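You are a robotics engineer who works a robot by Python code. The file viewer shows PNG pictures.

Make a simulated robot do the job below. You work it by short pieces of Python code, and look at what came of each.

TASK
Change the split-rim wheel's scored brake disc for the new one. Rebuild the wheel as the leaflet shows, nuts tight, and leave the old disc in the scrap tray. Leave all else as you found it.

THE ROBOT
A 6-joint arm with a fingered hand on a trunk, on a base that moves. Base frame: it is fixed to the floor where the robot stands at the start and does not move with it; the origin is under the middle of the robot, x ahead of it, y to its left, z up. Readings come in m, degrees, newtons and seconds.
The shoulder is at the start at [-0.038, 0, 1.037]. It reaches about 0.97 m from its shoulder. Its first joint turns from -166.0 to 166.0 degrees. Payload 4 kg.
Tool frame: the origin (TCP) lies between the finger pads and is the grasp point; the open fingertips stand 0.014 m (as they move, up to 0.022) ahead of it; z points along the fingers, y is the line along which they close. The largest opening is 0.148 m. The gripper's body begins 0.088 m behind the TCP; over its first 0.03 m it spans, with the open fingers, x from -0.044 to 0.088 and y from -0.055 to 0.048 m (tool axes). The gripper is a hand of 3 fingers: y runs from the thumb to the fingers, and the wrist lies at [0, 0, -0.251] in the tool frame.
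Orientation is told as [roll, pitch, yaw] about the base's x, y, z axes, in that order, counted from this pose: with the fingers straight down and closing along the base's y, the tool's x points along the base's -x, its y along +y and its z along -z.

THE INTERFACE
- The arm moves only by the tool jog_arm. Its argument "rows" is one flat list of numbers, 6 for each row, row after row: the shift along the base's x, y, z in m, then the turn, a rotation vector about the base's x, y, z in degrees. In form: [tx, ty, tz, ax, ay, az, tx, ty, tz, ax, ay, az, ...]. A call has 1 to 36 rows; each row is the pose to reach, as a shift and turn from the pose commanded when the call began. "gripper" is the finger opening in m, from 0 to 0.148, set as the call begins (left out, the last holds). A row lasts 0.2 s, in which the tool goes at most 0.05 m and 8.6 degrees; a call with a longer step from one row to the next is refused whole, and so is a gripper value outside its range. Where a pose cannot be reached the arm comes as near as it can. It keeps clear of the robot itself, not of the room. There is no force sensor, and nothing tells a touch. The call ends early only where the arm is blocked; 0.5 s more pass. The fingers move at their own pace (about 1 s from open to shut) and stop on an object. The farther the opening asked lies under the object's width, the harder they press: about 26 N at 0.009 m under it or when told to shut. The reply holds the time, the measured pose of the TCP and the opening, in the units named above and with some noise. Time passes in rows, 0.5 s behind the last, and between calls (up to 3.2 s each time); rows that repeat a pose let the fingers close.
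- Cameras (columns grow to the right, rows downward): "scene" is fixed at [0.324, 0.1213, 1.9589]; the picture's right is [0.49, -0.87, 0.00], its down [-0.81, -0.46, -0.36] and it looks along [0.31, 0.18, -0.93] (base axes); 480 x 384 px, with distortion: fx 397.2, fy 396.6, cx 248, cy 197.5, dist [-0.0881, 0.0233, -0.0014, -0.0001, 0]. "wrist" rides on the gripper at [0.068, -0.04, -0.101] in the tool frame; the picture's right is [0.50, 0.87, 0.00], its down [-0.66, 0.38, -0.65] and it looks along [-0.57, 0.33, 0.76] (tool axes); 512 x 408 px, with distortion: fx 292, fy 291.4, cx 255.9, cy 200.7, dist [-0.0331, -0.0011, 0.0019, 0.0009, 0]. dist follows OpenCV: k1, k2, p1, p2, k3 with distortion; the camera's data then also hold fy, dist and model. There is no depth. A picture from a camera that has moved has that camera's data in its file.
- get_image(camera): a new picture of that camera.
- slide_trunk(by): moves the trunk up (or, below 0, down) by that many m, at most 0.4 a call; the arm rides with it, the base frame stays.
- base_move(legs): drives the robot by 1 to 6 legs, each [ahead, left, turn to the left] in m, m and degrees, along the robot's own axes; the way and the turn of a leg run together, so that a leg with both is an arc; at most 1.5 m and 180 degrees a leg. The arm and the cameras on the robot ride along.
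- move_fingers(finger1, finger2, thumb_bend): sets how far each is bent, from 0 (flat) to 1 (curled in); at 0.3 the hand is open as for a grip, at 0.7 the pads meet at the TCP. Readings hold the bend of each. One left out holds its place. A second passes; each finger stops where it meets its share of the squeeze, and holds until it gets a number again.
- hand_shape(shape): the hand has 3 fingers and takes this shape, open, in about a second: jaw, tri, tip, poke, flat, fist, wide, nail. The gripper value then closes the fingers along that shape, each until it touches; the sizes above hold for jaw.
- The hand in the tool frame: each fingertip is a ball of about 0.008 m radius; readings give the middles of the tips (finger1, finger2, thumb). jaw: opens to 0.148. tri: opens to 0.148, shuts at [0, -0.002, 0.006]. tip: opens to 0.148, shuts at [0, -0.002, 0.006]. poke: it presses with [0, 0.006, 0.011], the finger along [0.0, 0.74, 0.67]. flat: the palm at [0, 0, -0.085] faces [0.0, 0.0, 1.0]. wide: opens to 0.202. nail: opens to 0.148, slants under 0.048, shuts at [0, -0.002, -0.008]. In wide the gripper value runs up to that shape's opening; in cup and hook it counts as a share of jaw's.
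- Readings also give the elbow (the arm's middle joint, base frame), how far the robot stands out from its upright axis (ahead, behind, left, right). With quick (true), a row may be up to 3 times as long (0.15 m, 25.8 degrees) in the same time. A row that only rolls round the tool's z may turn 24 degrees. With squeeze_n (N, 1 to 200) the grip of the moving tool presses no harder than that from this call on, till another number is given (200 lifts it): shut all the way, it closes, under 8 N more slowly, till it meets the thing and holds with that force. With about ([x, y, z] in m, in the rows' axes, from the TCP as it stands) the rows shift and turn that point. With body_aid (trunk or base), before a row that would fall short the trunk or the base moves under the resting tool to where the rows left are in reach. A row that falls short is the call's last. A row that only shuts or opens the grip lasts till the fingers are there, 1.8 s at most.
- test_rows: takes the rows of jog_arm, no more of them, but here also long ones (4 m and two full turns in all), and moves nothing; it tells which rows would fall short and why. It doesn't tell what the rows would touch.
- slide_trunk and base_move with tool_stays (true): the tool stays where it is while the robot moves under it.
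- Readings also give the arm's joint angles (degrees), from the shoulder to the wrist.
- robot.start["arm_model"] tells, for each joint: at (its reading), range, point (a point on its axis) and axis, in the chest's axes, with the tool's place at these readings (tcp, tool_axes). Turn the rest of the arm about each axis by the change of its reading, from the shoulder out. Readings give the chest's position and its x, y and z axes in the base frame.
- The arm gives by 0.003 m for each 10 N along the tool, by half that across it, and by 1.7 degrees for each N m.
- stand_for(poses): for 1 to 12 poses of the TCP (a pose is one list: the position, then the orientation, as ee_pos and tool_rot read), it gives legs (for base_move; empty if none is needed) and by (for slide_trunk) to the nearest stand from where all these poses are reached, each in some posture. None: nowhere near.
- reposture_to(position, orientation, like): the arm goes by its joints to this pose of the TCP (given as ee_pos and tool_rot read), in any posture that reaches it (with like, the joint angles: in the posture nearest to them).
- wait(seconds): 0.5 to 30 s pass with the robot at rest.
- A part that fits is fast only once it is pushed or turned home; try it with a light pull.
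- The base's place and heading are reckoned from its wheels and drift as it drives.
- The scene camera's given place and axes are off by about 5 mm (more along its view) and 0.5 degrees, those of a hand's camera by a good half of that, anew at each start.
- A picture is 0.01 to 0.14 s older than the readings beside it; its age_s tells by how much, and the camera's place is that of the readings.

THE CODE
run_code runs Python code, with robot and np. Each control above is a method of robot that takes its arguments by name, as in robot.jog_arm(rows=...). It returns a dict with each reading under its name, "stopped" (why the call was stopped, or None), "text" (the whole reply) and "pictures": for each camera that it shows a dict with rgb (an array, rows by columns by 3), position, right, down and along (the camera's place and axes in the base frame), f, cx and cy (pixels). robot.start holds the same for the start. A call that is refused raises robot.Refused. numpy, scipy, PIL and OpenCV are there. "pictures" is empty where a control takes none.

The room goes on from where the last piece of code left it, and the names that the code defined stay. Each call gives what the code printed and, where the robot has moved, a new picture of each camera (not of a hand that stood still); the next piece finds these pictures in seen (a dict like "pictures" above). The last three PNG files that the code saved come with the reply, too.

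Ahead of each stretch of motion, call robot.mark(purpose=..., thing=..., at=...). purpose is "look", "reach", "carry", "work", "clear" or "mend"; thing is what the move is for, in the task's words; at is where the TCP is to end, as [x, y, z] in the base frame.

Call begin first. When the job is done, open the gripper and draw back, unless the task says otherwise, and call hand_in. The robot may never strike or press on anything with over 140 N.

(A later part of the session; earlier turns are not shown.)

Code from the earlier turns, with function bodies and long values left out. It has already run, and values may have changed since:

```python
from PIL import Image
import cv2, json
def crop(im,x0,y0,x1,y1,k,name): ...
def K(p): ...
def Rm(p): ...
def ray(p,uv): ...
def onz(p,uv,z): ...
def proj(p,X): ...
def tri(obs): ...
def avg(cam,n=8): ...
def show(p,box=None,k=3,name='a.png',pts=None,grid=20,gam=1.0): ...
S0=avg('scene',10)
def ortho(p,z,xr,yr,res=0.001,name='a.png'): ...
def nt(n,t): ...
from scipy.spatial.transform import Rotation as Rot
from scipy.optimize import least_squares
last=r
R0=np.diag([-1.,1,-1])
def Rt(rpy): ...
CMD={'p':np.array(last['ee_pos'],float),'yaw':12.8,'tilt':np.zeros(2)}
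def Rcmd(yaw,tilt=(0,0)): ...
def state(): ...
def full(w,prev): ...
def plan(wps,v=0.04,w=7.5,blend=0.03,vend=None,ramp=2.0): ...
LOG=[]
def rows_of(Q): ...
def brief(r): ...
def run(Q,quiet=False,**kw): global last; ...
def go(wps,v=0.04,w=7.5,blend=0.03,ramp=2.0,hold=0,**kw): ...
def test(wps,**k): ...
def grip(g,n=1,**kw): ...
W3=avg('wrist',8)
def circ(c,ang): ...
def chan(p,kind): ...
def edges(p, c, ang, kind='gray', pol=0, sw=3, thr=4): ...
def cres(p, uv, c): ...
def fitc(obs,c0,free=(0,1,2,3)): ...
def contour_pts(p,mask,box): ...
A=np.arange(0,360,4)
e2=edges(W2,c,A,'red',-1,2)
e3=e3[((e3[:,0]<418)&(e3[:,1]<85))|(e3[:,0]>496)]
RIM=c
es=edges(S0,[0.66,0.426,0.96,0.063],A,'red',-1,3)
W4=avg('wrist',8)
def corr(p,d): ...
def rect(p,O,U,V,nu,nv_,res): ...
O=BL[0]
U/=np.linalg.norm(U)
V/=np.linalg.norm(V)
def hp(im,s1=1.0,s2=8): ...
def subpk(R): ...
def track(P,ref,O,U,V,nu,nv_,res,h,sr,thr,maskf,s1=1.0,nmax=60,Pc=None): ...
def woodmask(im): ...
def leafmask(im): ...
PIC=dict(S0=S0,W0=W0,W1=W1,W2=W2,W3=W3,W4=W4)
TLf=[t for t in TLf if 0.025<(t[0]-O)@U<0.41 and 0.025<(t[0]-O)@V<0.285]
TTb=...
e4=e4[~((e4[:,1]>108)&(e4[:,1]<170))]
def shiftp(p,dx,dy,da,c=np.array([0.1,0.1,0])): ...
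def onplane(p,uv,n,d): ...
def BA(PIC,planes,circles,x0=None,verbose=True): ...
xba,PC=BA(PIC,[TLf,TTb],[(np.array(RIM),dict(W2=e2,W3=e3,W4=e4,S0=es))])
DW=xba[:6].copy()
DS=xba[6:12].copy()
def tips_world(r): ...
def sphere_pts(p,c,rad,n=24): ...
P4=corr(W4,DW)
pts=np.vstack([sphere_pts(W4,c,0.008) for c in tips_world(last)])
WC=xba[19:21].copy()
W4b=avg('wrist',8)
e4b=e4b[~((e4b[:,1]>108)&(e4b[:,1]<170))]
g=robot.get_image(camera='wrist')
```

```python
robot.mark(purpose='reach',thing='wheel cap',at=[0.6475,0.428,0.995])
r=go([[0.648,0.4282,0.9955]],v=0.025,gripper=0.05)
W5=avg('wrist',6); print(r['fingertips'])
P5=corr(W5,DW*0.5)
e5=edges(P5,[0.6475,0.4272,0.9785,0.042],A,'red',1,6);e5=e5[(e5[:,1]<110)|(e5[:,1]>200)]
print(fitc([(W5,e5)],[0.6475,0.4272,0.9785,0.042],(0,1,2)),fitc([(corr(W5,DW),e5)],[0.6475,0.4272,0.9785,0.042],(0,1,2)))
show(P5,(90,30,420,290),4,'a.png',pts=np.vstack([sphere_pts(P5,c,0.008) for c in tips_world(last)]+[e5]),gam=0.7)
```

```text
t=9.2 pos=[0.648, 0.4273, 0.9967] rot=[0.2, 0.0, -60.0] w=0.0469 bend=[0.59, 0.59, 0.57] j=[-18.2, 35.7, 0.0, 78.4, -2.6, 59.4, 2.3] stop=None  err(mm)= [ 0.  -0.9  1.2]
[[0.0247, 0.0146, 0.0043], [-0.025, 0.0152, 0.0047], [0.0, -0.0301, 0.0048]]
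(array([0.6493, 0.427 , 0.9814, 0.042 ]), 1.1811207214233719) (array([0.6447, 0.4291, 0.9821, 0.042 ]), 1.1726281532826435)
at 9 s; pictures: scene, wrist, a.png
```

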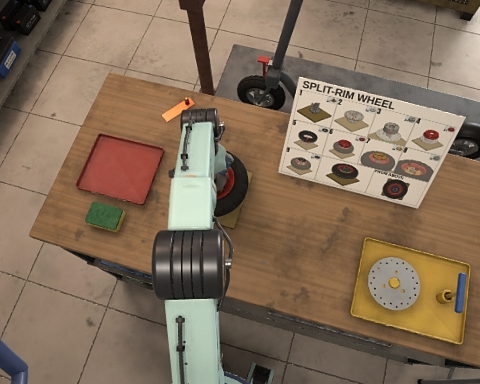

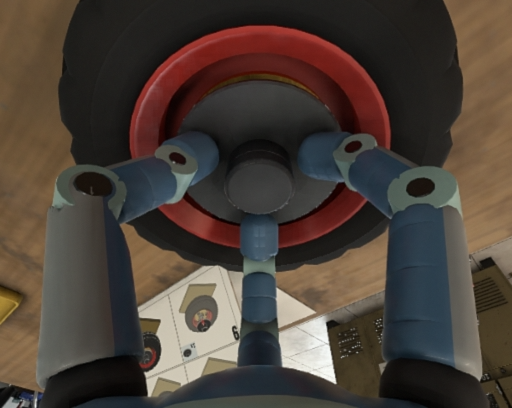

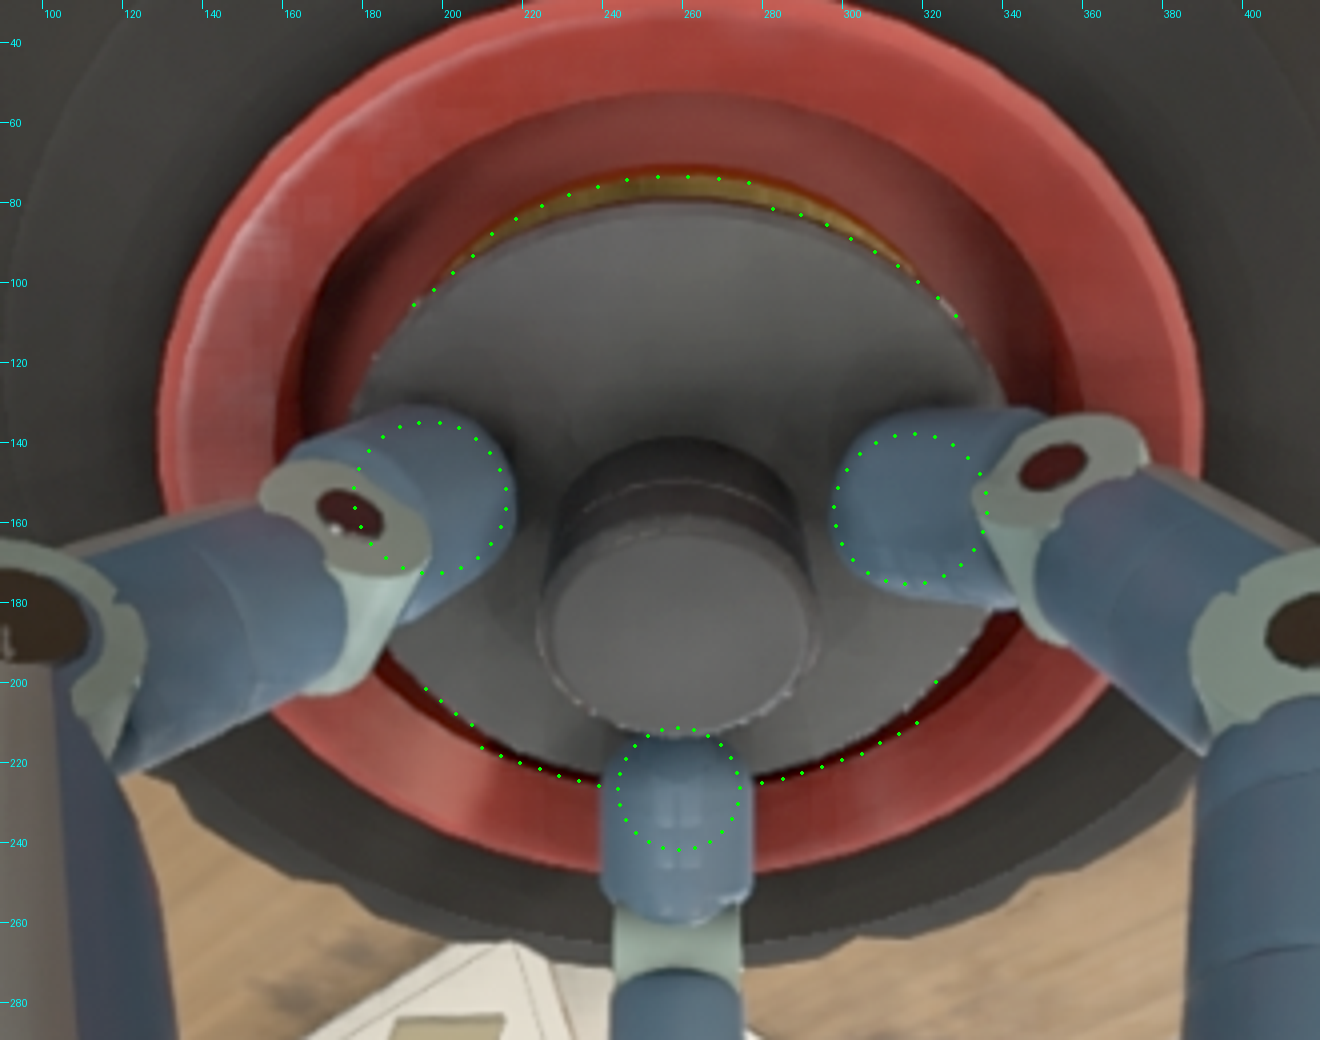

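```python
DW=DW*0.5
P4=corr(W4,DW);P5=corr(W5,DW)
e5=edges(P5,[0.647,0.428,0.979,0.062],A,'red',-1,6);e5=e5[(e5[:,1]<150)|((e5[:,1]>215)&(abs(e5[:,0]-258)>25))]
c,e=fitc([(P4,e4),(P5,e5)],[0.647,0.428,0.979,0.062]);print(c,e)
print(fitc([(P5,e5)],[0.647,0.428,0.979,0.062],(0,1,2)),fitc([(P4,e4)],[0.647,0.428,0.979,0.062],(0,1,2)))
c5=fitc([(P5,e5)],[0.647,0.428,0.979,0.062],(0,1,2))[0]
def zr(p,uvs,cxy,c0):  # fit z and r of a circle with known axis through hand-picked points
    return fitc([(p,np.array(uvs,float))],[cxy[0],cxy[1],*c0],(2,3))
print('knob top',zr(P5,[(259,158.5),(259,213),(224,187),(294.5,187)],c5,(0.995,0.015)))
print('cap plate',zr(P5,[(259,82),(185,115),(335,120),(210,210),(310,212)],c5,(0.975,0.042)))
print('rim inner',zr(P5,[(259,52),(158.5,130),(360,128),(210,216),(310,216)],c5,(0.975,0.05)))
print('knob base',fitc([(P5,np.array([(259,138.5),(240,144.5),(280,146)]))],[c5[0],c5[1],0.975,0.015],(2,)))
```

```text
[0.6454 0.4292 0.9848 0.0594] 0.351904411252862
(array([0.6486, 0.4276, 0.9798, 0.062 ]), 0.09701833763748219) (array([0.6475, 0.427 , 0.9781, 0.062 ]), 0.06346136538968405)
knob top (array([0.6486, 0.4276, 0.9957, 0.0157]), 0.22152000690411855)
cap plate (array([0.6486, 0.4276, 0.9792, 0.0415]), 0.3694086010481793)
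rim inner (array([0.6486, 0.4276, 0.9717, 0.0509]), 0.058893724510529724)
knob base (array([0.6486, 0.4276, 0.9779, 0.015 ]), 0.22022625649056207)
at 9 s; pictures: none, as the robot has not moved
```

```python
robot.mark(purpose='reach',thing='wheel cap',at=[0.648,0.428,0.993])
q=state();q[2]=0.9935
r=run([q,q,q],gripper=0.015); print(r['fingertips'])
W6=avg('wrist',4)
robot.mark(purpose='work',thing='wheel cap',at=[0.648,0.428,1.02])
r=go([[0.648,0.4282,1.02]],v=0.006); print(r['fingertips'])
W7=avg('wrist',4)
Image.fromarray(np.hstack([W6['rgb'],W7['rgb']])).resize((1536,612),Image.BICUBIC).save('a.png')
```

```text
t=10.3 pos=[0.6467, 0.4278, 0.9967] rot=[-0.1, 0.2, -59.9] w=0.0328 bend=[0.63, 0.65, 0.61] j=[-18.2, 35.8, 0.0, 78.3, -2.3, 59.5, 1.9] stop=None  err(mm)= [-1.3 -0.4  3.2]
[[0.019, 0.0114, 0.0037], [-0.0162, 0.0088, 0.0037], [0.0002, -0.0206, 0.0046]]
t=11.9 pos=[0.6484, 0.4264, 1.0198] rot=[0.0, -0.1, -60.0] w=0.0318 bend=[0.63, 0.65, 0.61] j=[-18.3, 34.2, 0.0, 77.2, -2.6, 62.2, 2.2] stop=None  err(mm)= [ 0.4 -1.8 -0.2]
[[0.0195, 0.0112, 0.0052], [-0.0167, 0.0085, 0.0037], [0.0003, -0.0216, 0.0046]]
at 12 s; pictures: scene, wrist, a.png
```

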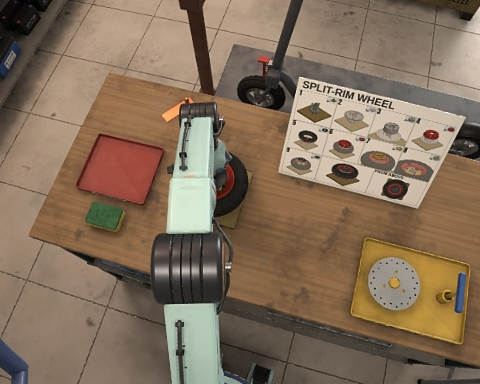

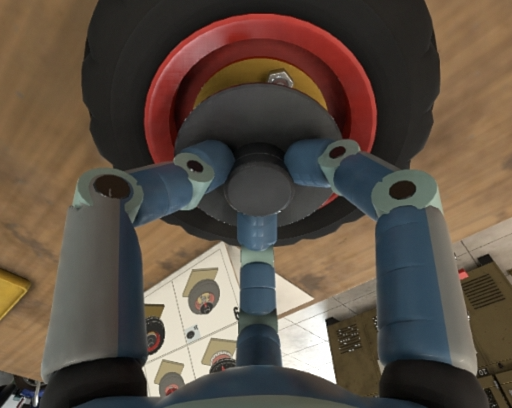

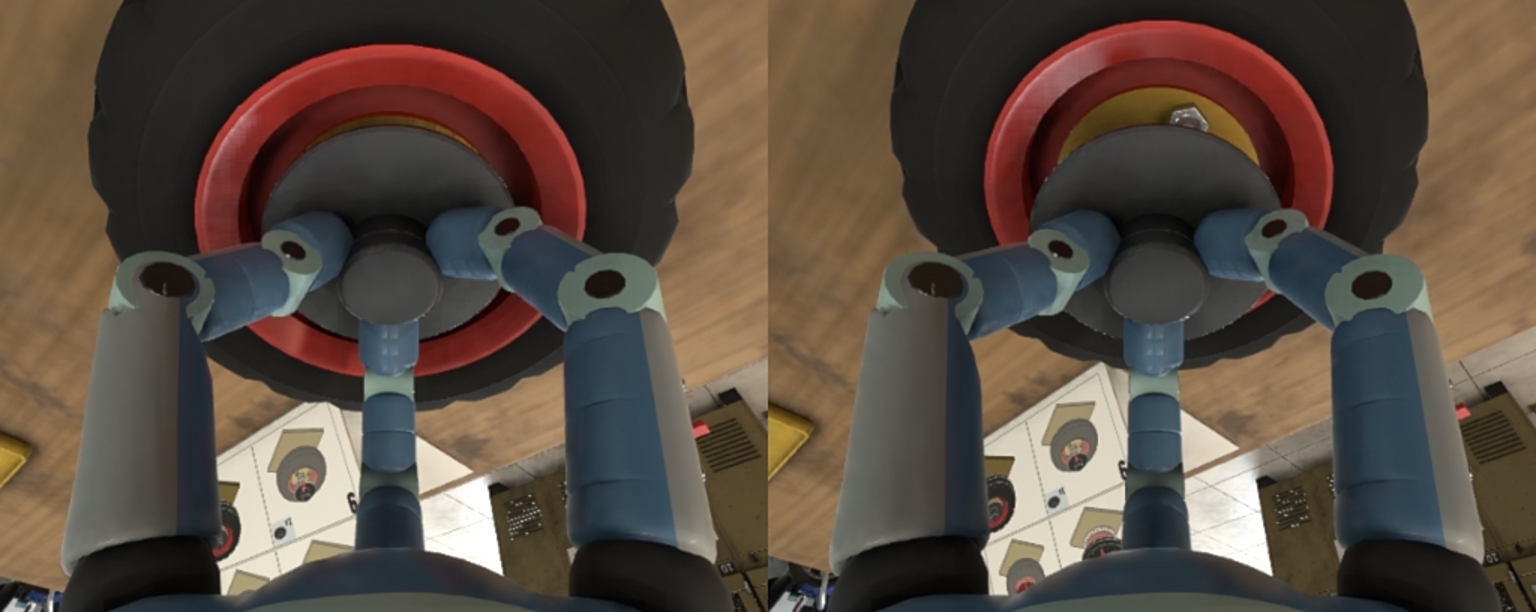

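```python
CAPXY=np.array(nt(0.535,0.405));print(CAPXY)
robot.mark(purpose='carry',thing='wheel cap',at=[*CAPXY,0.915])
r=go([[0.648,0.4282,1.07],[0.635,0.435,1.09]],v=0.03)
W8=avg('wrist',6)
show(W8,(130,0,400,200),5,'a.png',gam=0.7)
r=go([[CAPXY[0],CAPXY[1],1.06],[CAPXY[0],CAPXY[1],0.955]],v=0.04,blend=0.05)
W9=avg('wrist',6)
show(W9,None,2,'b.png',gam=0.8)
```

```text
[0.4274 0.5171]
t=13.1 pos=[0.6346, 0.4349, 1.0895] rot=[0.1, -0.2, -60.0] w=0.0323 bend=[0.63, 0.65, 0.61] j=[-19.9, 29.4, 0.0, 73.7, -2.6, 70.5, 3.5] stop=None  err(mm)= [-0.4 -0.1 -0.5]
t=15.4 pos=[0.4272, 0.5149, 0.9551] rot=[0.0, -0.2, -60.0] w=0.0325 bend=[0.63, 0.66, 0.61] j=[-41.2, 26.4, 0.0, 106.5, -6.9, 42.3, 28.9] stop=None  err(mm)= [-0.2 -2.2  0.1]
at 15 s; pictures: scene, wrist, a.png, b.png
```

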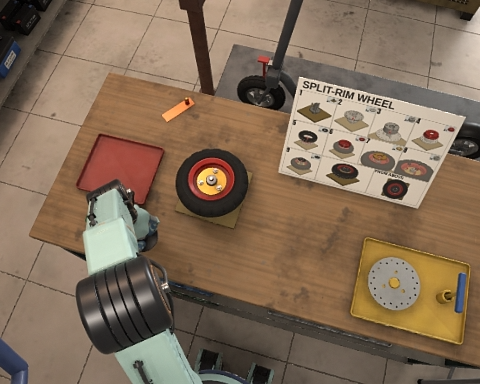

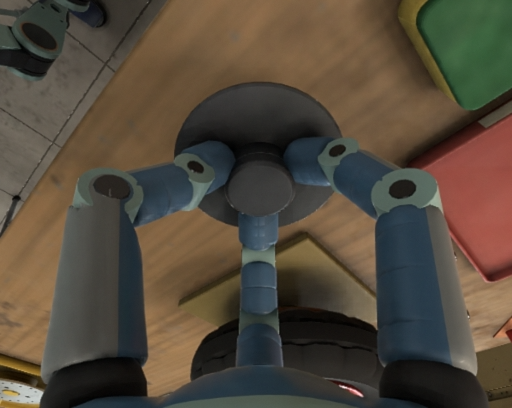

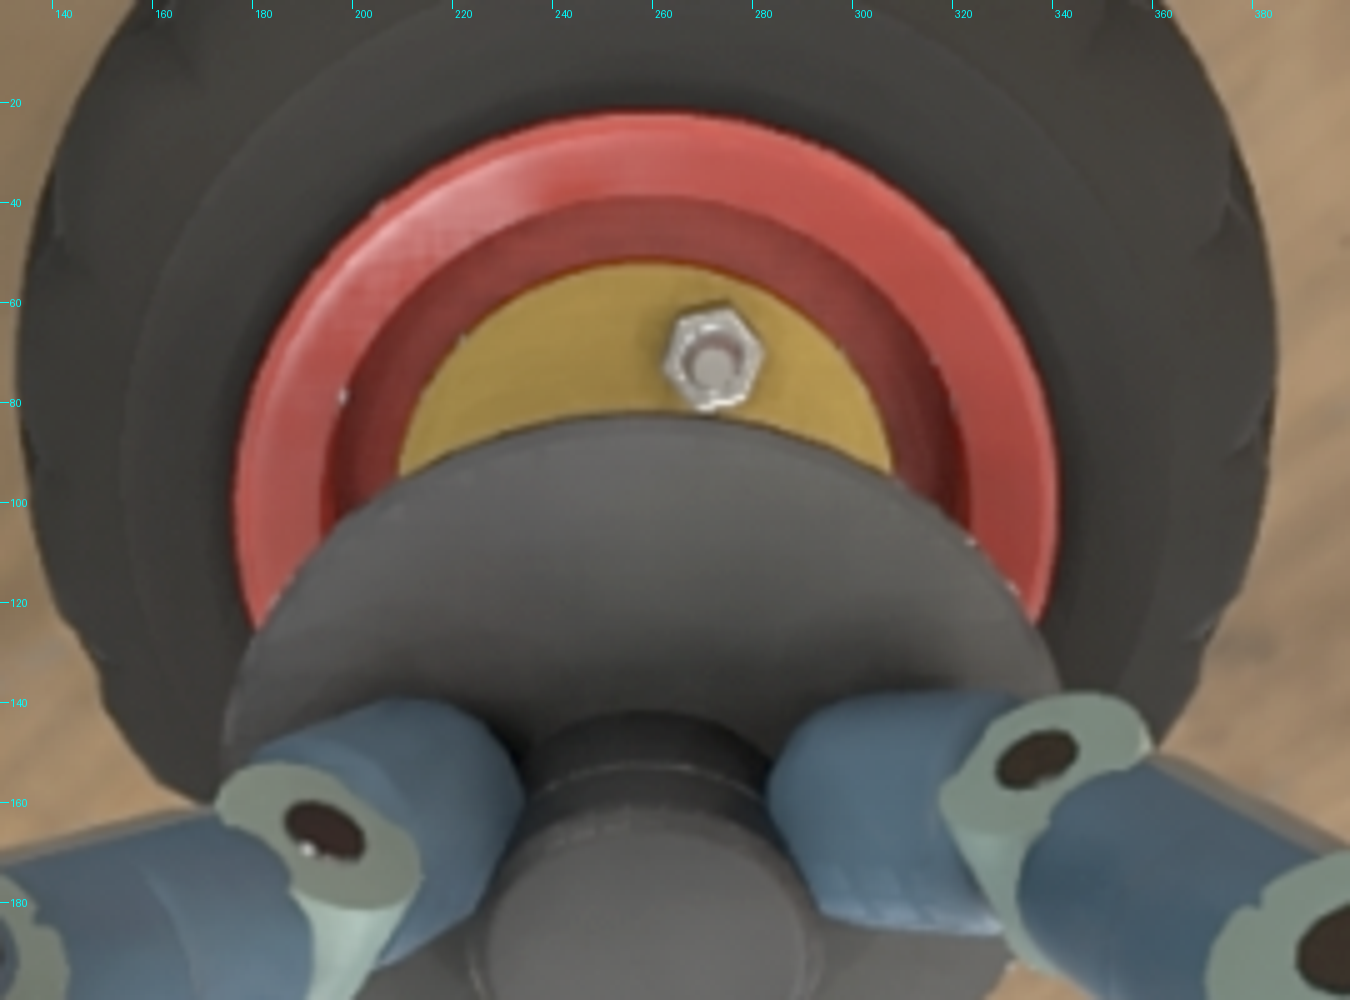

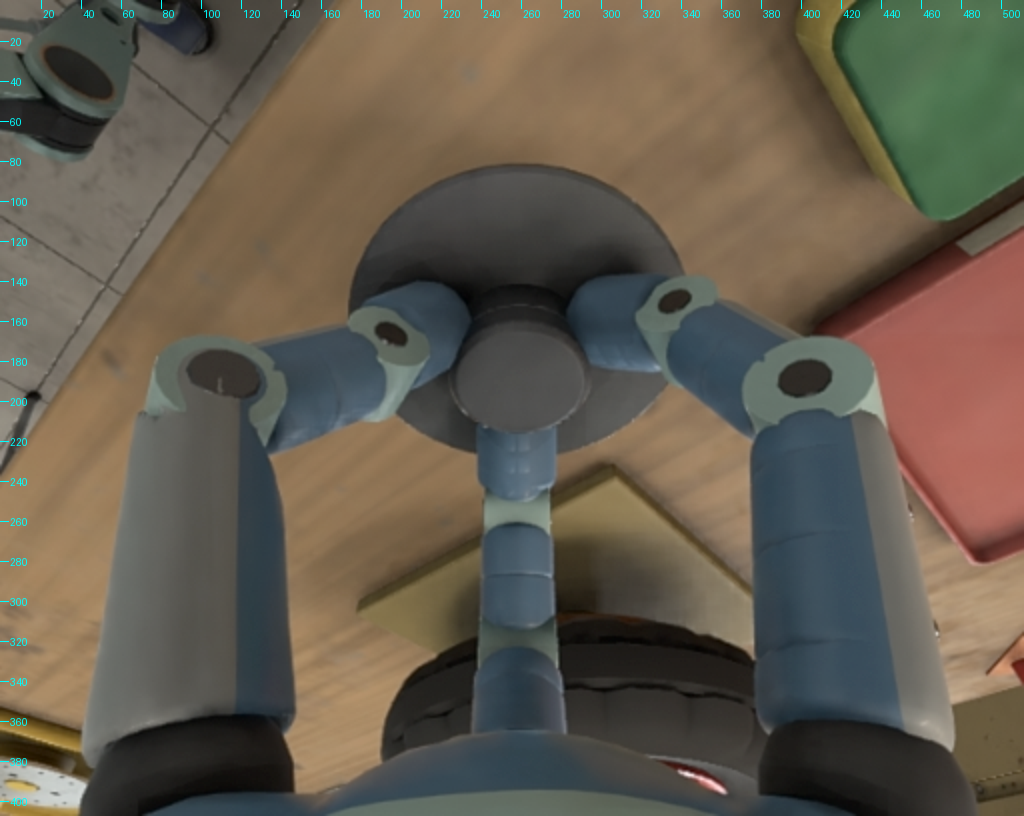

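```python
S1=avg('scene',10)
show(S1,(180,150,245,210),14,'a.png',grid=10)
PIC.update(W5=W5,W8=W8,W9=W9)
Pc={k:corr(p,DS if k[0]=='S' else DW) for k,p in PIC.items()}
TTb=track(PIC,'S0',np.array([0.97,0.85,0.879]),np.array([0,-1.,0]),np.array([-1.,0,0]),560,340,0.002,9,8,0.8,woodmask,1.2,120,Pc)
TLf=track(PIC,'S0',O+V*0.33-U*0.02,U,-V,480,350,0.001,14,18,0.8,leafmask,1.5,80,Pc)
TLf=[t for t in TLf if 0.025<(t[0]-O)@U<0.41 and 0.025<(t[0]-O)@V<0.285]
for T in(TLf,TTb): print(len(T),{k:sum(k in t[1] for t in T) for k in PIC})
e8=edges(Pc['W8'],[0.6475,0.4275,0.979,0.062],A,'red',-1,6);e8=e8[e8[:,1]<118]
xba,PC=BA(PIC,[TLf,TTb],[(np.array([0.647,0.428,0.98,0.061]),dict(W2=e2,W3=e3,W4=e4,W5=e5,W8=e8,S0=es))],xba)
print('plate corners',tri([(PC['W2'],(339.3,151.8)),(PC['W9'],(178.3,303.5)),(PC['S0'],(233.2,227.7))]),tri([(PC['W2'],(415.5,199)),(PC['W9'],(304.7,232.3)),(PC['S0'],(174.5,210.3))]))
```

```text
51 {'S0': 51, 'W0': 10, 'W1': 22, 'W2': 18, 'W3': 50, 'W4': 15, 'W5': 6, 'W8': 16, 'W9': 0}
62 {'S0': 62, 'W0': 33, 'W1': 45, 'W2': 30, 'W3': 29, 'W4': 10, 'W5': 4, 'W8': 17, 'W9': 0}
rms 0.42825027252605186
dw [-0.0002 -0.0038 -0.004  -0.0029 -0.0012  0.0006] [0.0011 0.0021 0.0023 0.0011 0.0021 0.0024]
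ds [-0.0073  0.0001  0.0083 -0.0029 -0.0044  0.0076] [0.0023 0.0024 0.0036 0.002  0.0019 0.0029]
db [ 0.0031  0.0026 -0.0018]
table 0.8771099865230559 0.0030832779046909573
[[0.6455 0.4286 0.9798 0.0621]] [0.001  0.001  0.003  0.0002]
[[ 0.0436 -0.6014 -0.8554 -0.9207 -0.5173 -0.5364]
 [-0.0352  0.2189  1.3572  3.8657  1.3799  1.559 ]
 [-0.0263  0.3142 -0.7139 -1.5687 -1.2817 -0.3732]
 [-0.2483 -0.169   0.9547 -0.4798  0.0564 -0.3855]
 [ 0.4762  0.3853 -1.0556 -1.8382  0.6674 -0.5835]
 [-0.3324 -0.5829 -0.2774  0.3261 -0.883   0.048 ]
 [ 0.1162  0.33    0.4797  0.2759  0.4344  0.3423]
 [ 0.      0.      0.      0.      0.      0.    ]]
plate corners (array([0.5764, 0.3241, 0.883 ]), [0.0011, 0.0008, 0.0018]) (array([0.541 , 0.4985, 0.8824]), [0.0019, 0.0022, 0.0008])
at 15 s; pictures: a.png
```

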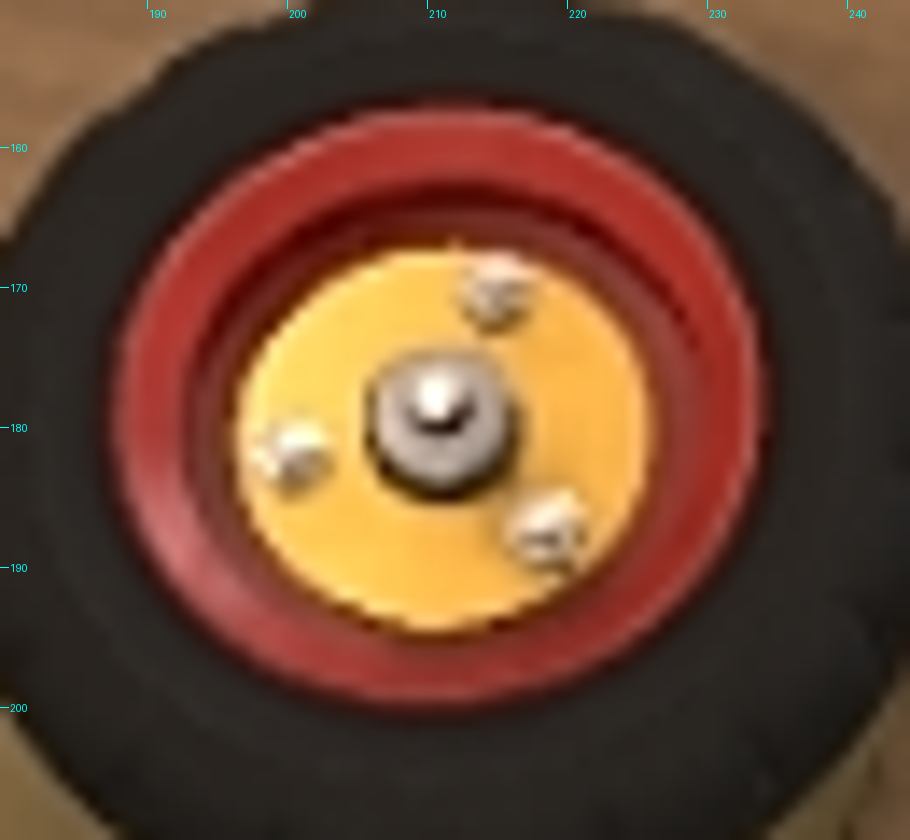

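```python
r=go([[CAPXY[0],CAPXY[1],0.912],[CAPXY[0],CAPXY[1],0.897]],v=0.012)
W10=avg('wrist',4)
show(W10,None,2,'b.png',gam=0.8)
```

```text
t=16.9 pos=[0.4259, 0.5149, 0.8981] rot=[0.0, -0.1, -60.0] w=0.0324 bend=[0.63, 0.66, 0.61] j=[-40.6, 32.8, 0.0, 107.3, -7.8, 35.1, 29.7] stop=None  err(mm)= [-1.5 -2.2  1.1]
at 17 s; pictures: scene, wrist, b.png
```

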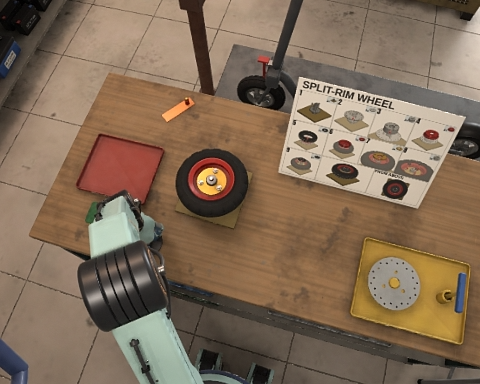

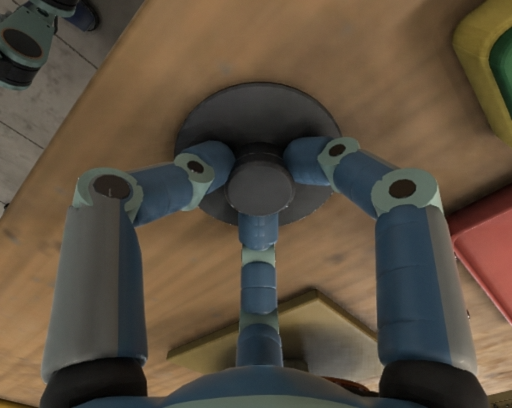

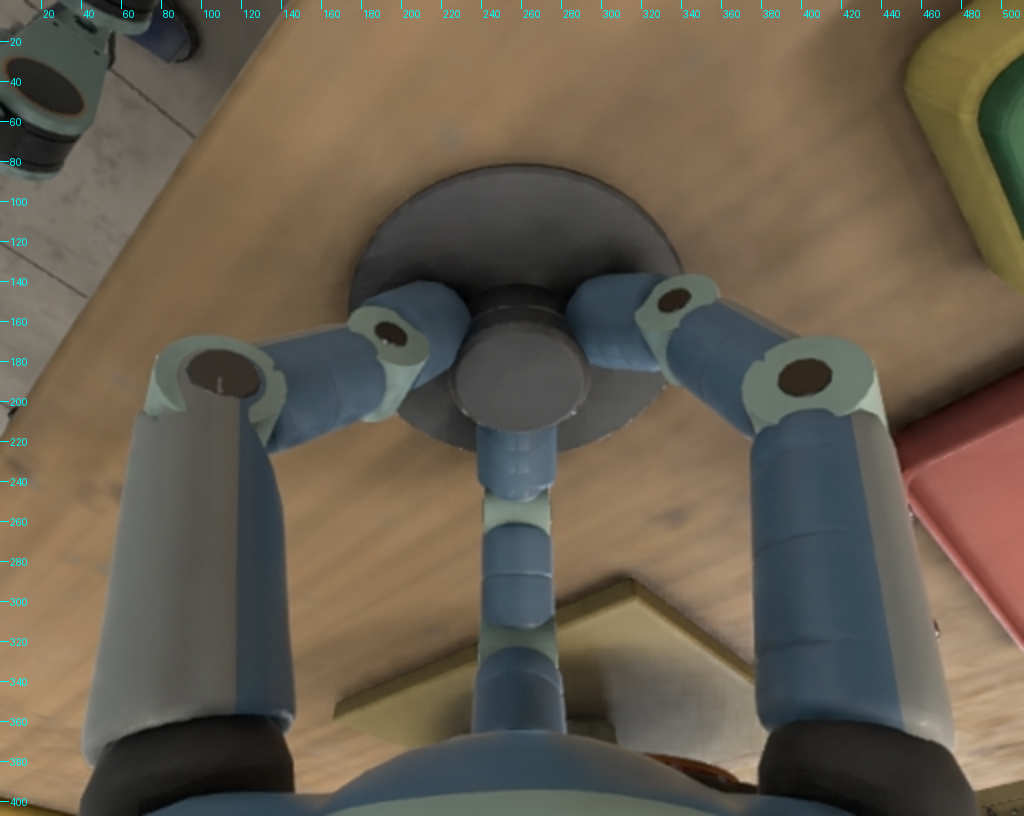

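```python
r=go([[CAPXY[0],CAPXY[1],0.892]],v=0.004)
W11=avg('wrist',4)
print(tri([(corr(W9,DW),(304.7,232.3)),(corr(W10,DW),(315,288.5))]))
def flow(a,b,box):
    x0,y0,x1,y1=box;A_=hp(a['rgb'],0.8);B_=hp(b['rgb'],0.8);m=12
    R=cv2.matchTemplate(B_[max(0,y0-m):y1+m,max(0,x0-m):x1+m],A_[y0:y1,x0:x1],cv2.TM_CCOEFF_NORMED);pk=subpk(R)
    return None if pk is None else (round(pk[0]-min(m,x0),2),round(pk[1]-min(m,y0),2),round(pk[2],2))
print(flow(W10,W11,(295,280,345,320)),flow(W10,W11,(225,70,295,130)))
X=onz(corr(W10,DW),[(315,288.5)],0.877)[0];print(proj(corr(W10,DW),[X,X+[0,0,0.005]]))
```

```text
t=18.0 pos=[0.4261, 0.5152, 0.8976] rot=[-0.1, 0.1, -59.8] w=0.0330 bend=[0.64, 0.66, 0.61] j=[-40.5, 33.1, 0.0, 107.0, -7.3, 35.2, 29.0] stop=None  err(mm)= [-1.3 -1.9  5.6]
(array([0.5468, 0.4961, 0.876 ]), [0.001, 0.001])
(np.float32(-0.39), np.float32(2.07), 0.99) (np.float32(-0.21), np.float32(0.49), 0.96)
[[315.     288.5   ]
 [316.0031 294.4366]]
at 18 s; pictures: scene, wrist
```

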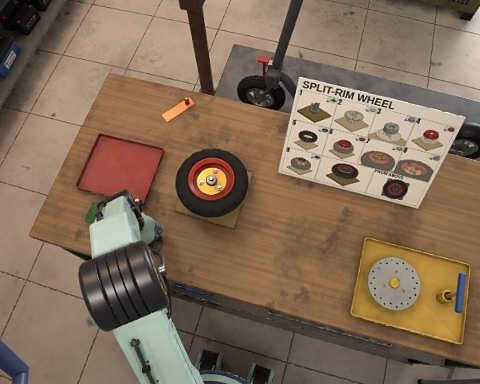

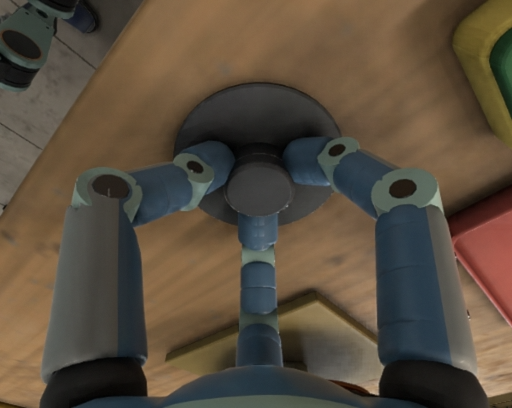

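```python
CMD['p']+=np.array([-0.0007,-0.0014,0])
CAP_T=np.r_[CMD['p'][:2],0.8975,-60]; CAP_W=np.array([0.6473,0.4268,0.9965,-60])
# nominal mount from readings
def mount_from(p,r):
    Rr=Rt(r['tool_rot']);return Rr.T@(p['position']-np.array(r['ee_pos'])),Rr.T@Rm(p)
Ms=[mount_from(p,LOG[i][1]) for p,i in((W3,0),(W4,1),(W5,2),(W7,4),(W8,5),(W9,6),(W10,7))]
MP=np.mean([m[0] for m in Ms],0);MR=Rot.from_matrix([m[1] for m in Ms]).mean().as_matrix();print(MP,np.std([m[0] for m in Ms],0))
def Rtool(st): return Rcmd(st[3],st[4:]).as_matrix()@R0
def atcmd(p,st):
    q=dict(p);R=Rtool(st);q['position']=st[:3]+R@MP;q['right'],q['down'],q['along']=(R@MR).T;return q
RAW={}
def look(name,n=5):
    p=avg('wrist',n);p['st']=state();p['r']={k:v for k,v in last.items() if k!='pictures'};RAW[name]=p
    return cam(name)
def cam(name,cmd=True):
    p=RAW[name];return corr(atcmd(p,p['st']) if cmd else p,DW)
Sc=corr(S0,DS)
for z in(0.96,0.98,1.0): print(onz(Sc,[(462.2,273.5),(458.5,311.5)],z))
print(onz(Sc,[(440.3,297.3)],0.88))
robot.mark(purpose='clear',thing='wheel cap',at=[*CMD['p'][:2],0.96])
q=state();q[2]=0.897
r=run([q,q],gripper=0.055)
robot.mark(purpose='reach',thing='socket wrench',at=[0.68,-0.27,1.0])
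r=go([[q[0],q[1],0.98,-60],[0.47,0.3,1.08,-75],[0.62,-0.10,1.12,-112]],v=0.048,blend=0.08)
P12=look('W12');show(P12,None,2,'a.png')
```

```text
[ 0.0682 -0.0401 -0.101 ] [0.0009 0.0006 0.0008]
[[ 0.7319 -0.2607  0.96  ]
 [ 0.637  -0.2835  0.96  ]]
[[ 0.7237 -0.2529  0.98  ]
 [ 0.6306 -0.2752  0.98  ]]
[[ 0.7154 -0.245   1.    ]
 [ 0.6243 -0.2668  1.    ]]
[[ 0.6745 -0.2594  0.88  ]]
t=18.9 pos=[0.4276, 0.5165, 0.8982] rot=[0.0, -0.1, -60.0] w=0.0571 bend=[0.57, 0.57, 0.54] j=[-40.7, 32.8, 0.0, 107.2, -7.8, 35.2, 29.7] stop=None  err(mm)= [0.9 0.8 1.2]
t=22.7 pos=[0.6184, -0.1008, 1.1219] rot=[0.0, 0.2, -111.8] w=0.0556 bend=[0.55, 0.55, 0.55] j=[40.0, 20.6, 0.0, 84.8, 4.7, 69.5, -6.8] stop=None  err(mm)= [-1.6 -0.8  1.9]
at 23 s; pictures: scene, wrist, a.png
```

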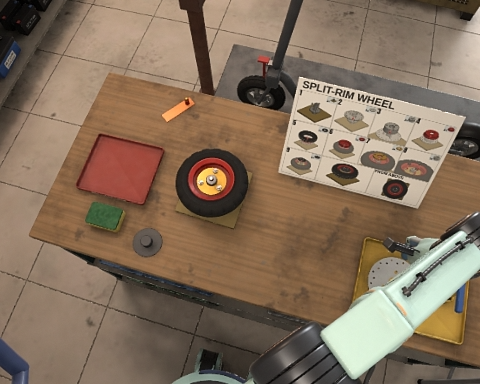

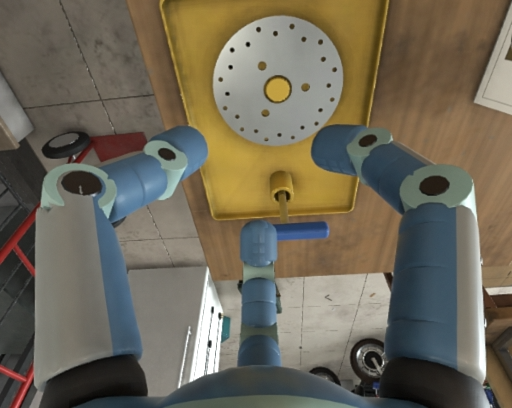

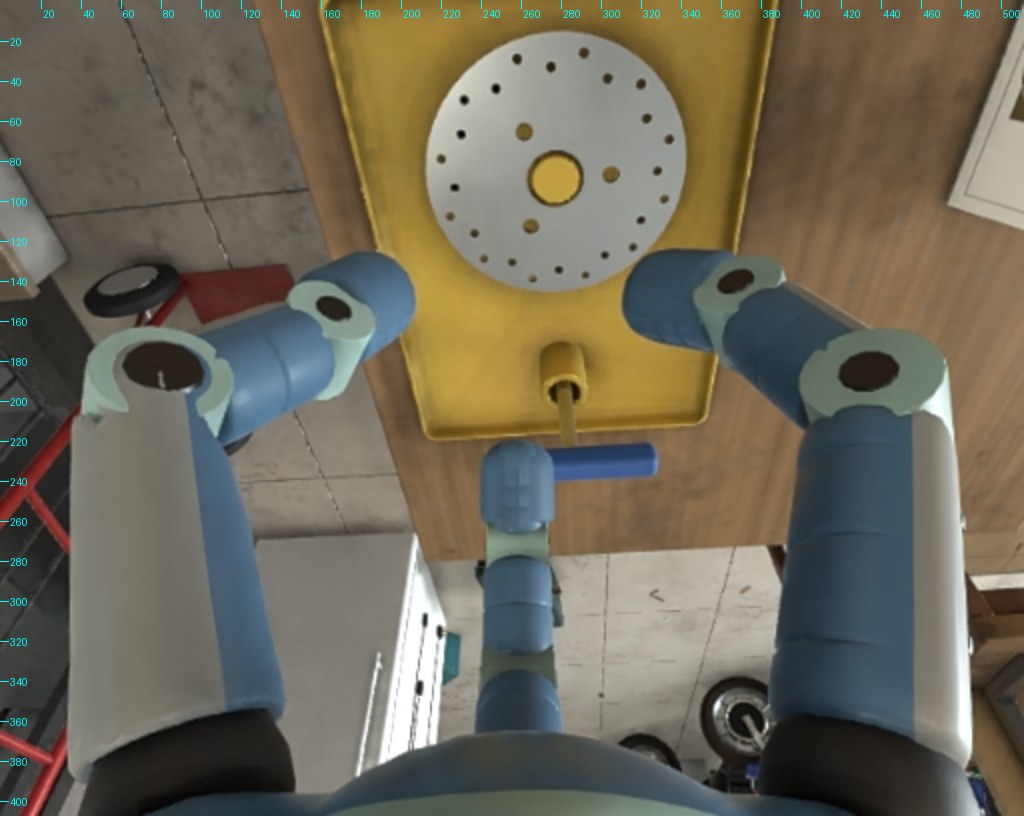

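```python
show(P12,(240,160,340,250),12,'a.png',grid=10)
show(S0,(430,262,480,322),18,'b.png',grid=5)
print('far end',tri([(Sc,(462.2,273.5)),(P12,(327.5,229))]))
print('tube top',tri([(Sc,(447.6,295.5)),(P12,(282.5,194.5))]))
print('disc',tri([(Sc,(393.7,282.4)),(P12,(277,88))]))
```

```text
far end (array([ 0.7214, -0.2492,  0.9893]), [0.0015, 0.0015])
tube top (array([ 0.6762, -0.2611,  0.9201]), [0.0014, 0.0014])
disc (array([ 0.645 , -0.1263,  0.9052]), [0.0016, 0.0016])
at 23 s; pictures: a.png, b.png
```

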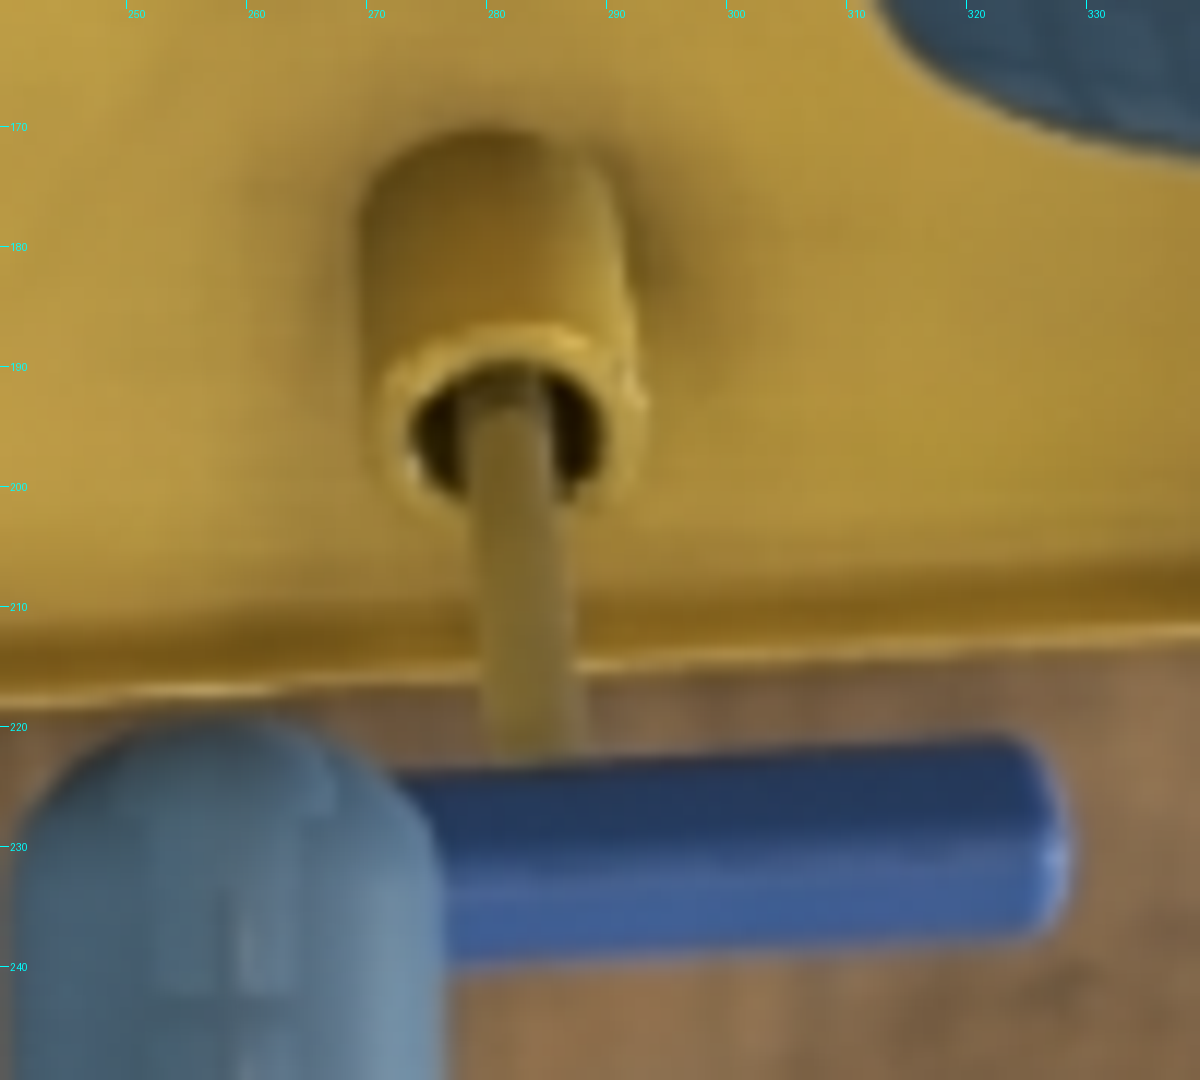

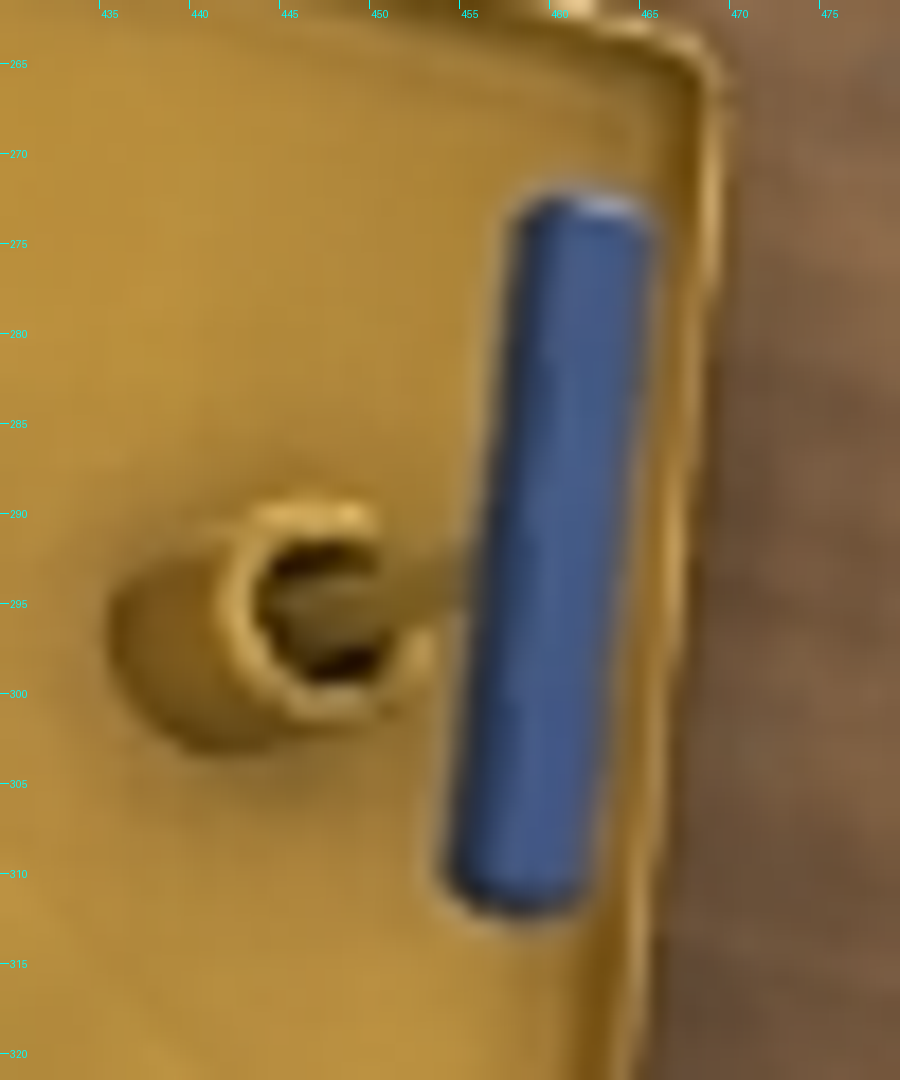

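```python
print(test([[0.676,-0.261,1.045,-166.7],[0.676,-0.261,0.99],[0.676,-0.261,1.07]])[:200])
r=go([[0.668,-0.24,1.08,-160],[0.676,-0.261,1.045,-166.7]],v=0.045,blend=0.05)
P13=look('W13');show(P13,(130,40,390,260),5,'a.png',grid=10)
```

```text
every row is in reach
fingertips at the last pose, as now bent (base frame): [[0.71, -0.27, 1.063], [0.65, -0.284, 1.063], [0.668, -0.227, 1.063]]
t=25.0 pos=[0.6761, -0.2599, 1.045] rot=[0.1, -0.3, -166.7] w=0.0556 bend=[0.55, 0.55, 0.55] j=[49.6, 48.0, 0.0, 50.6, 5.0, 77.2, 39.0] stop=None  err(mm)= [0.1 1.1 0. ]
at 25 s; pictures: scene, wrist, a.png
```

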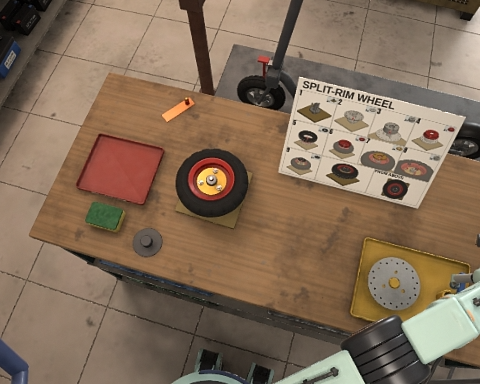

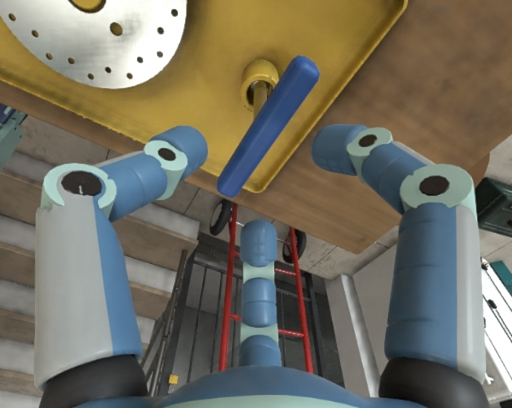

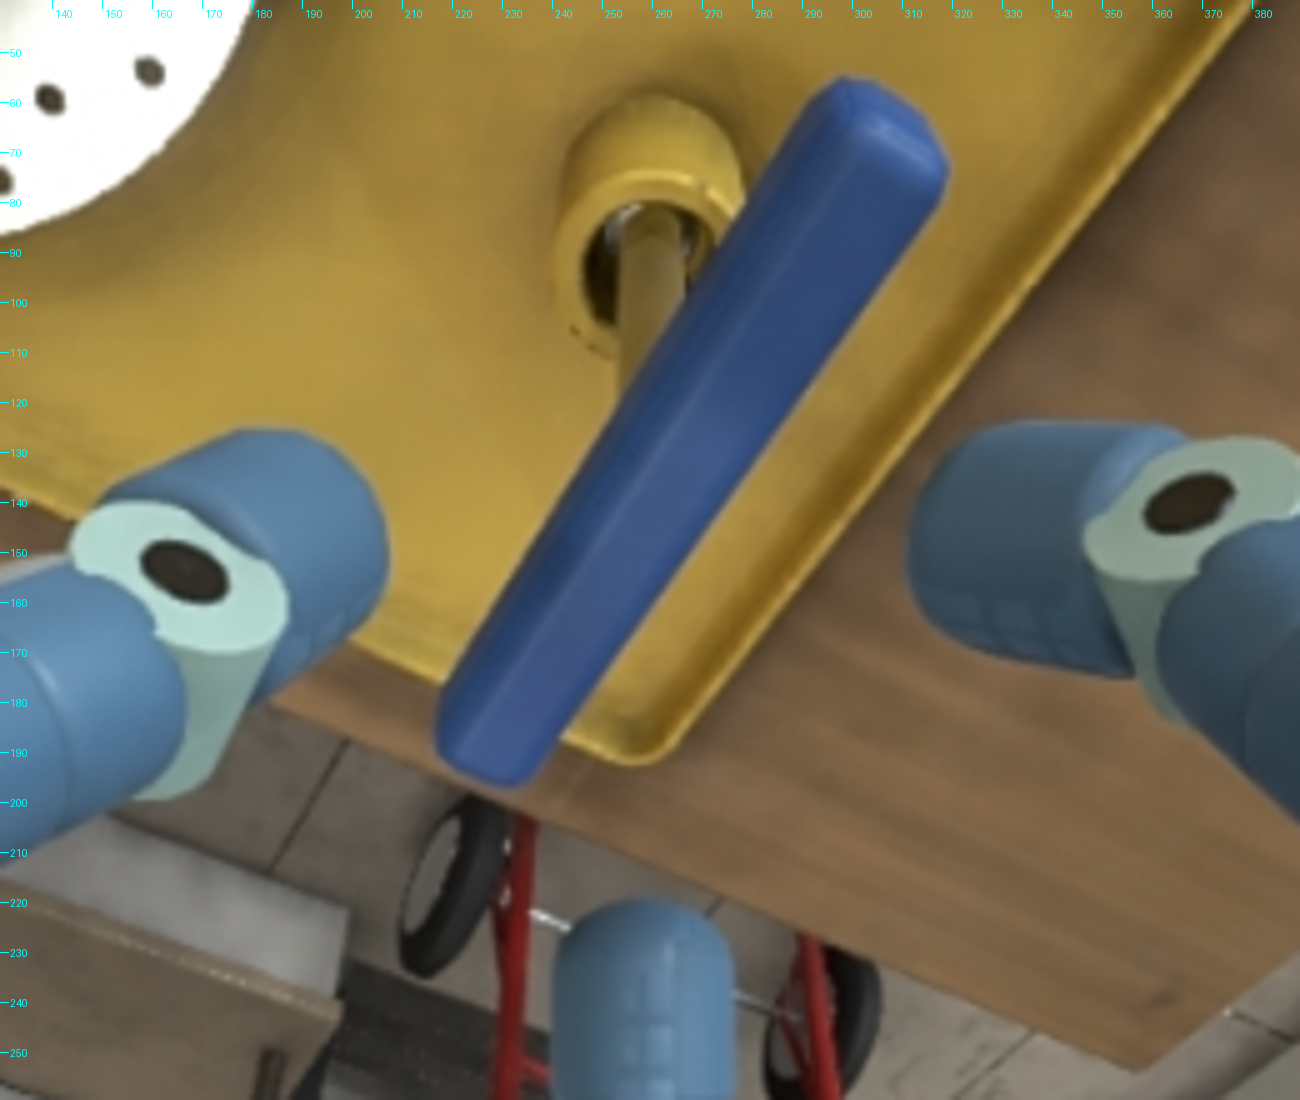

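```python
from scipy.spatial import ConvexHull
def subcontour(g,level,box,pick=None):
    x0,y0,x1,y1=box;k=4
    G=cv2.resize(g[y0:y1,x0:x1].astype(np.float32),None,fx=k,fy=k,interpolation=cv2.INTER_LINEAR)
    cs,_=cv2.findContours((G>level).astype(np.uint8),cv2.RETR_EXTERNAL,cv2.CHAIN_APPROX_NONE)
    c=max(cs,key=cv2.contourArea)[:,0,:].astype(float)
    return ((c+0.5)/k-0.5+[x0,y0])[::k]
def hull_dist(P2,uv):
    h=ConvexHull(P2);return (uv@h.equations[:,:2].T+h.equations[:,2]).max(1)
SPH=np.array([[np.cos(a)*np.cos(b),np.sin(a)*np.cos(b),np.sin(b)] for a in np.linspace(0,2*np.pi,13)[:-1] for b in np.linspace(-1.57,1.57,7)])
def barpts(x):
    cx,cy,cz,a,L,Wd,H,rr=x
    C=np.array([[i*(L/2-rr),j*(Wd/2-rr),k*(H/2-rr)] for i in(-1,1) for j in(-1,1) for k in(-1,1)])
    X=(C[:,None]+rr*SPH[None]).reshape(-1,3);return X@Rot.from_rotvec([0,0,a]).as_matrix().T+[cx,cy,cz]
def blue(p): im=p['rgb'].astype(float);return im[...,2]-im[...,0]
b13=subcontour(blue(P13),-10,(212,48,325,200));b13=b13[~((b13[:,0]>300)&(b13[:,1]>110))&~((b13[:,1]>175)&(b13[:,0]<232))]
b12=subcontour(blue(P12),5,(277,215,335,245));b12=b12[b12[:,0]>279]
def f(x): return np.r_[hull_dist(proj(P13,barpts(x)),b13),hull_dist(proj(P12,barpts(x)),b12),(x[7]-0.004)/0.002]
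s_=least_squares(f,[0.676,-0.261,0.989,0.232,0.09,0.016,0.016,0.004],x_scale=[.001,.001,.001,.01,.001,.001,.001,.001],loss='soft_l1',f_scale=.5);BAR=s_.x;print(BAR,np.degrees(BAR[3]),np.median(abs(s_.fun)))
print('tube top',tri([(P13,(259.5,93.5)),(P12,(282,195))]))
def holes(p,box,thr,amin=4,amax=400):
    x0,y0,x1,y1=box;g=p['rgb'][...,2].astype(float)[y0:y1,x0:x1];n,l,st,ce=cv2.connectedComponentsWithStats((g<thr).astype(np.uint8))
    out=[]
    for i in range(1,n):
        if amin<=st[i,4]<=amax:
            m=cv2.dilate((l==i).astype(np.uint8),np.ones((3,3)))>0;ring=(cv2.dilate(m.astype(np.uint8),np.ones((3,3)))>0)&~m
            w=np.clip(np.median(g[ring])-g,0,None)*m;yy,xx=np.mgrid[:g.shape[0],:g.shape[1]];out.append(((w*xx).sum()/w.sum()+x0,(w*yy).sum()/w.sum()+y0,st[i,4]))
    return np.array(out)
h12=holes(P12,(205,10,350,150),95,amax=900);h13=holes(P13,(0,0,190,92),120)
X12=onz(P12,h12[:,:2],0.905);X13=onz(P13,h13[:,:2],0.905)
T=[]
for i,x in enumerate(X13):
    j=np.argmin(np.linalg.norm(X12-x,axis=1))
    if np.linalg.norm(X12[j]-x)<0.007: T.append(np.r_[tri([(P13,h13[i,:2]),(P12,h12[j,:2])])[0],tri([(P13,h13[i,:2]),(P12,h12[j,:2])])[1]])
print(np.array(T))
```

```text
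[ 0.6738 -0.2657  0.9854  0.2275  0.1003  0.0153  0.0177  0.0048] 13.035476902842959 0.16828838972578808
tube top (array([ 0.6761, -0.2634,  0.9209]), [0.0013, 0.0013])
[[ 0.6736 -0.1831  0.9075  0.0012  0.0012]
 [ 0.593  -0.0964  0.9078  0.0014  0.0014]
 [ 0.6361 -0.1574  0.9075  0.0013  0.0013]
 [ 0.6571 -0.1819  0.9076  0.0011  0.0011]
 [ 0.5929 -0.113   0.9076  0.0014  0.0014]
 [ 0.5836 -0.1269  0.9075  0.0014  0.0014]
 [ 0.6427 -0.1903  0.9075  0.0011  0.0011]
 [ 0.5919 -0.1412  0.9074  0.0013  0.0013]
 [ 0.6289 -0.181   0.9076  0.0012  0.0012]
 [ 0.6051 -0.1659  0.9076  0.0012  0.0012]
 [ 0.5907 -0.1577  0.9074  0.0012  0.0012]
 [ 0.6123 -0.181   0.9076  0.0012  0.0012]]
at 25 s; pictures: none, as the robot has not moved
```

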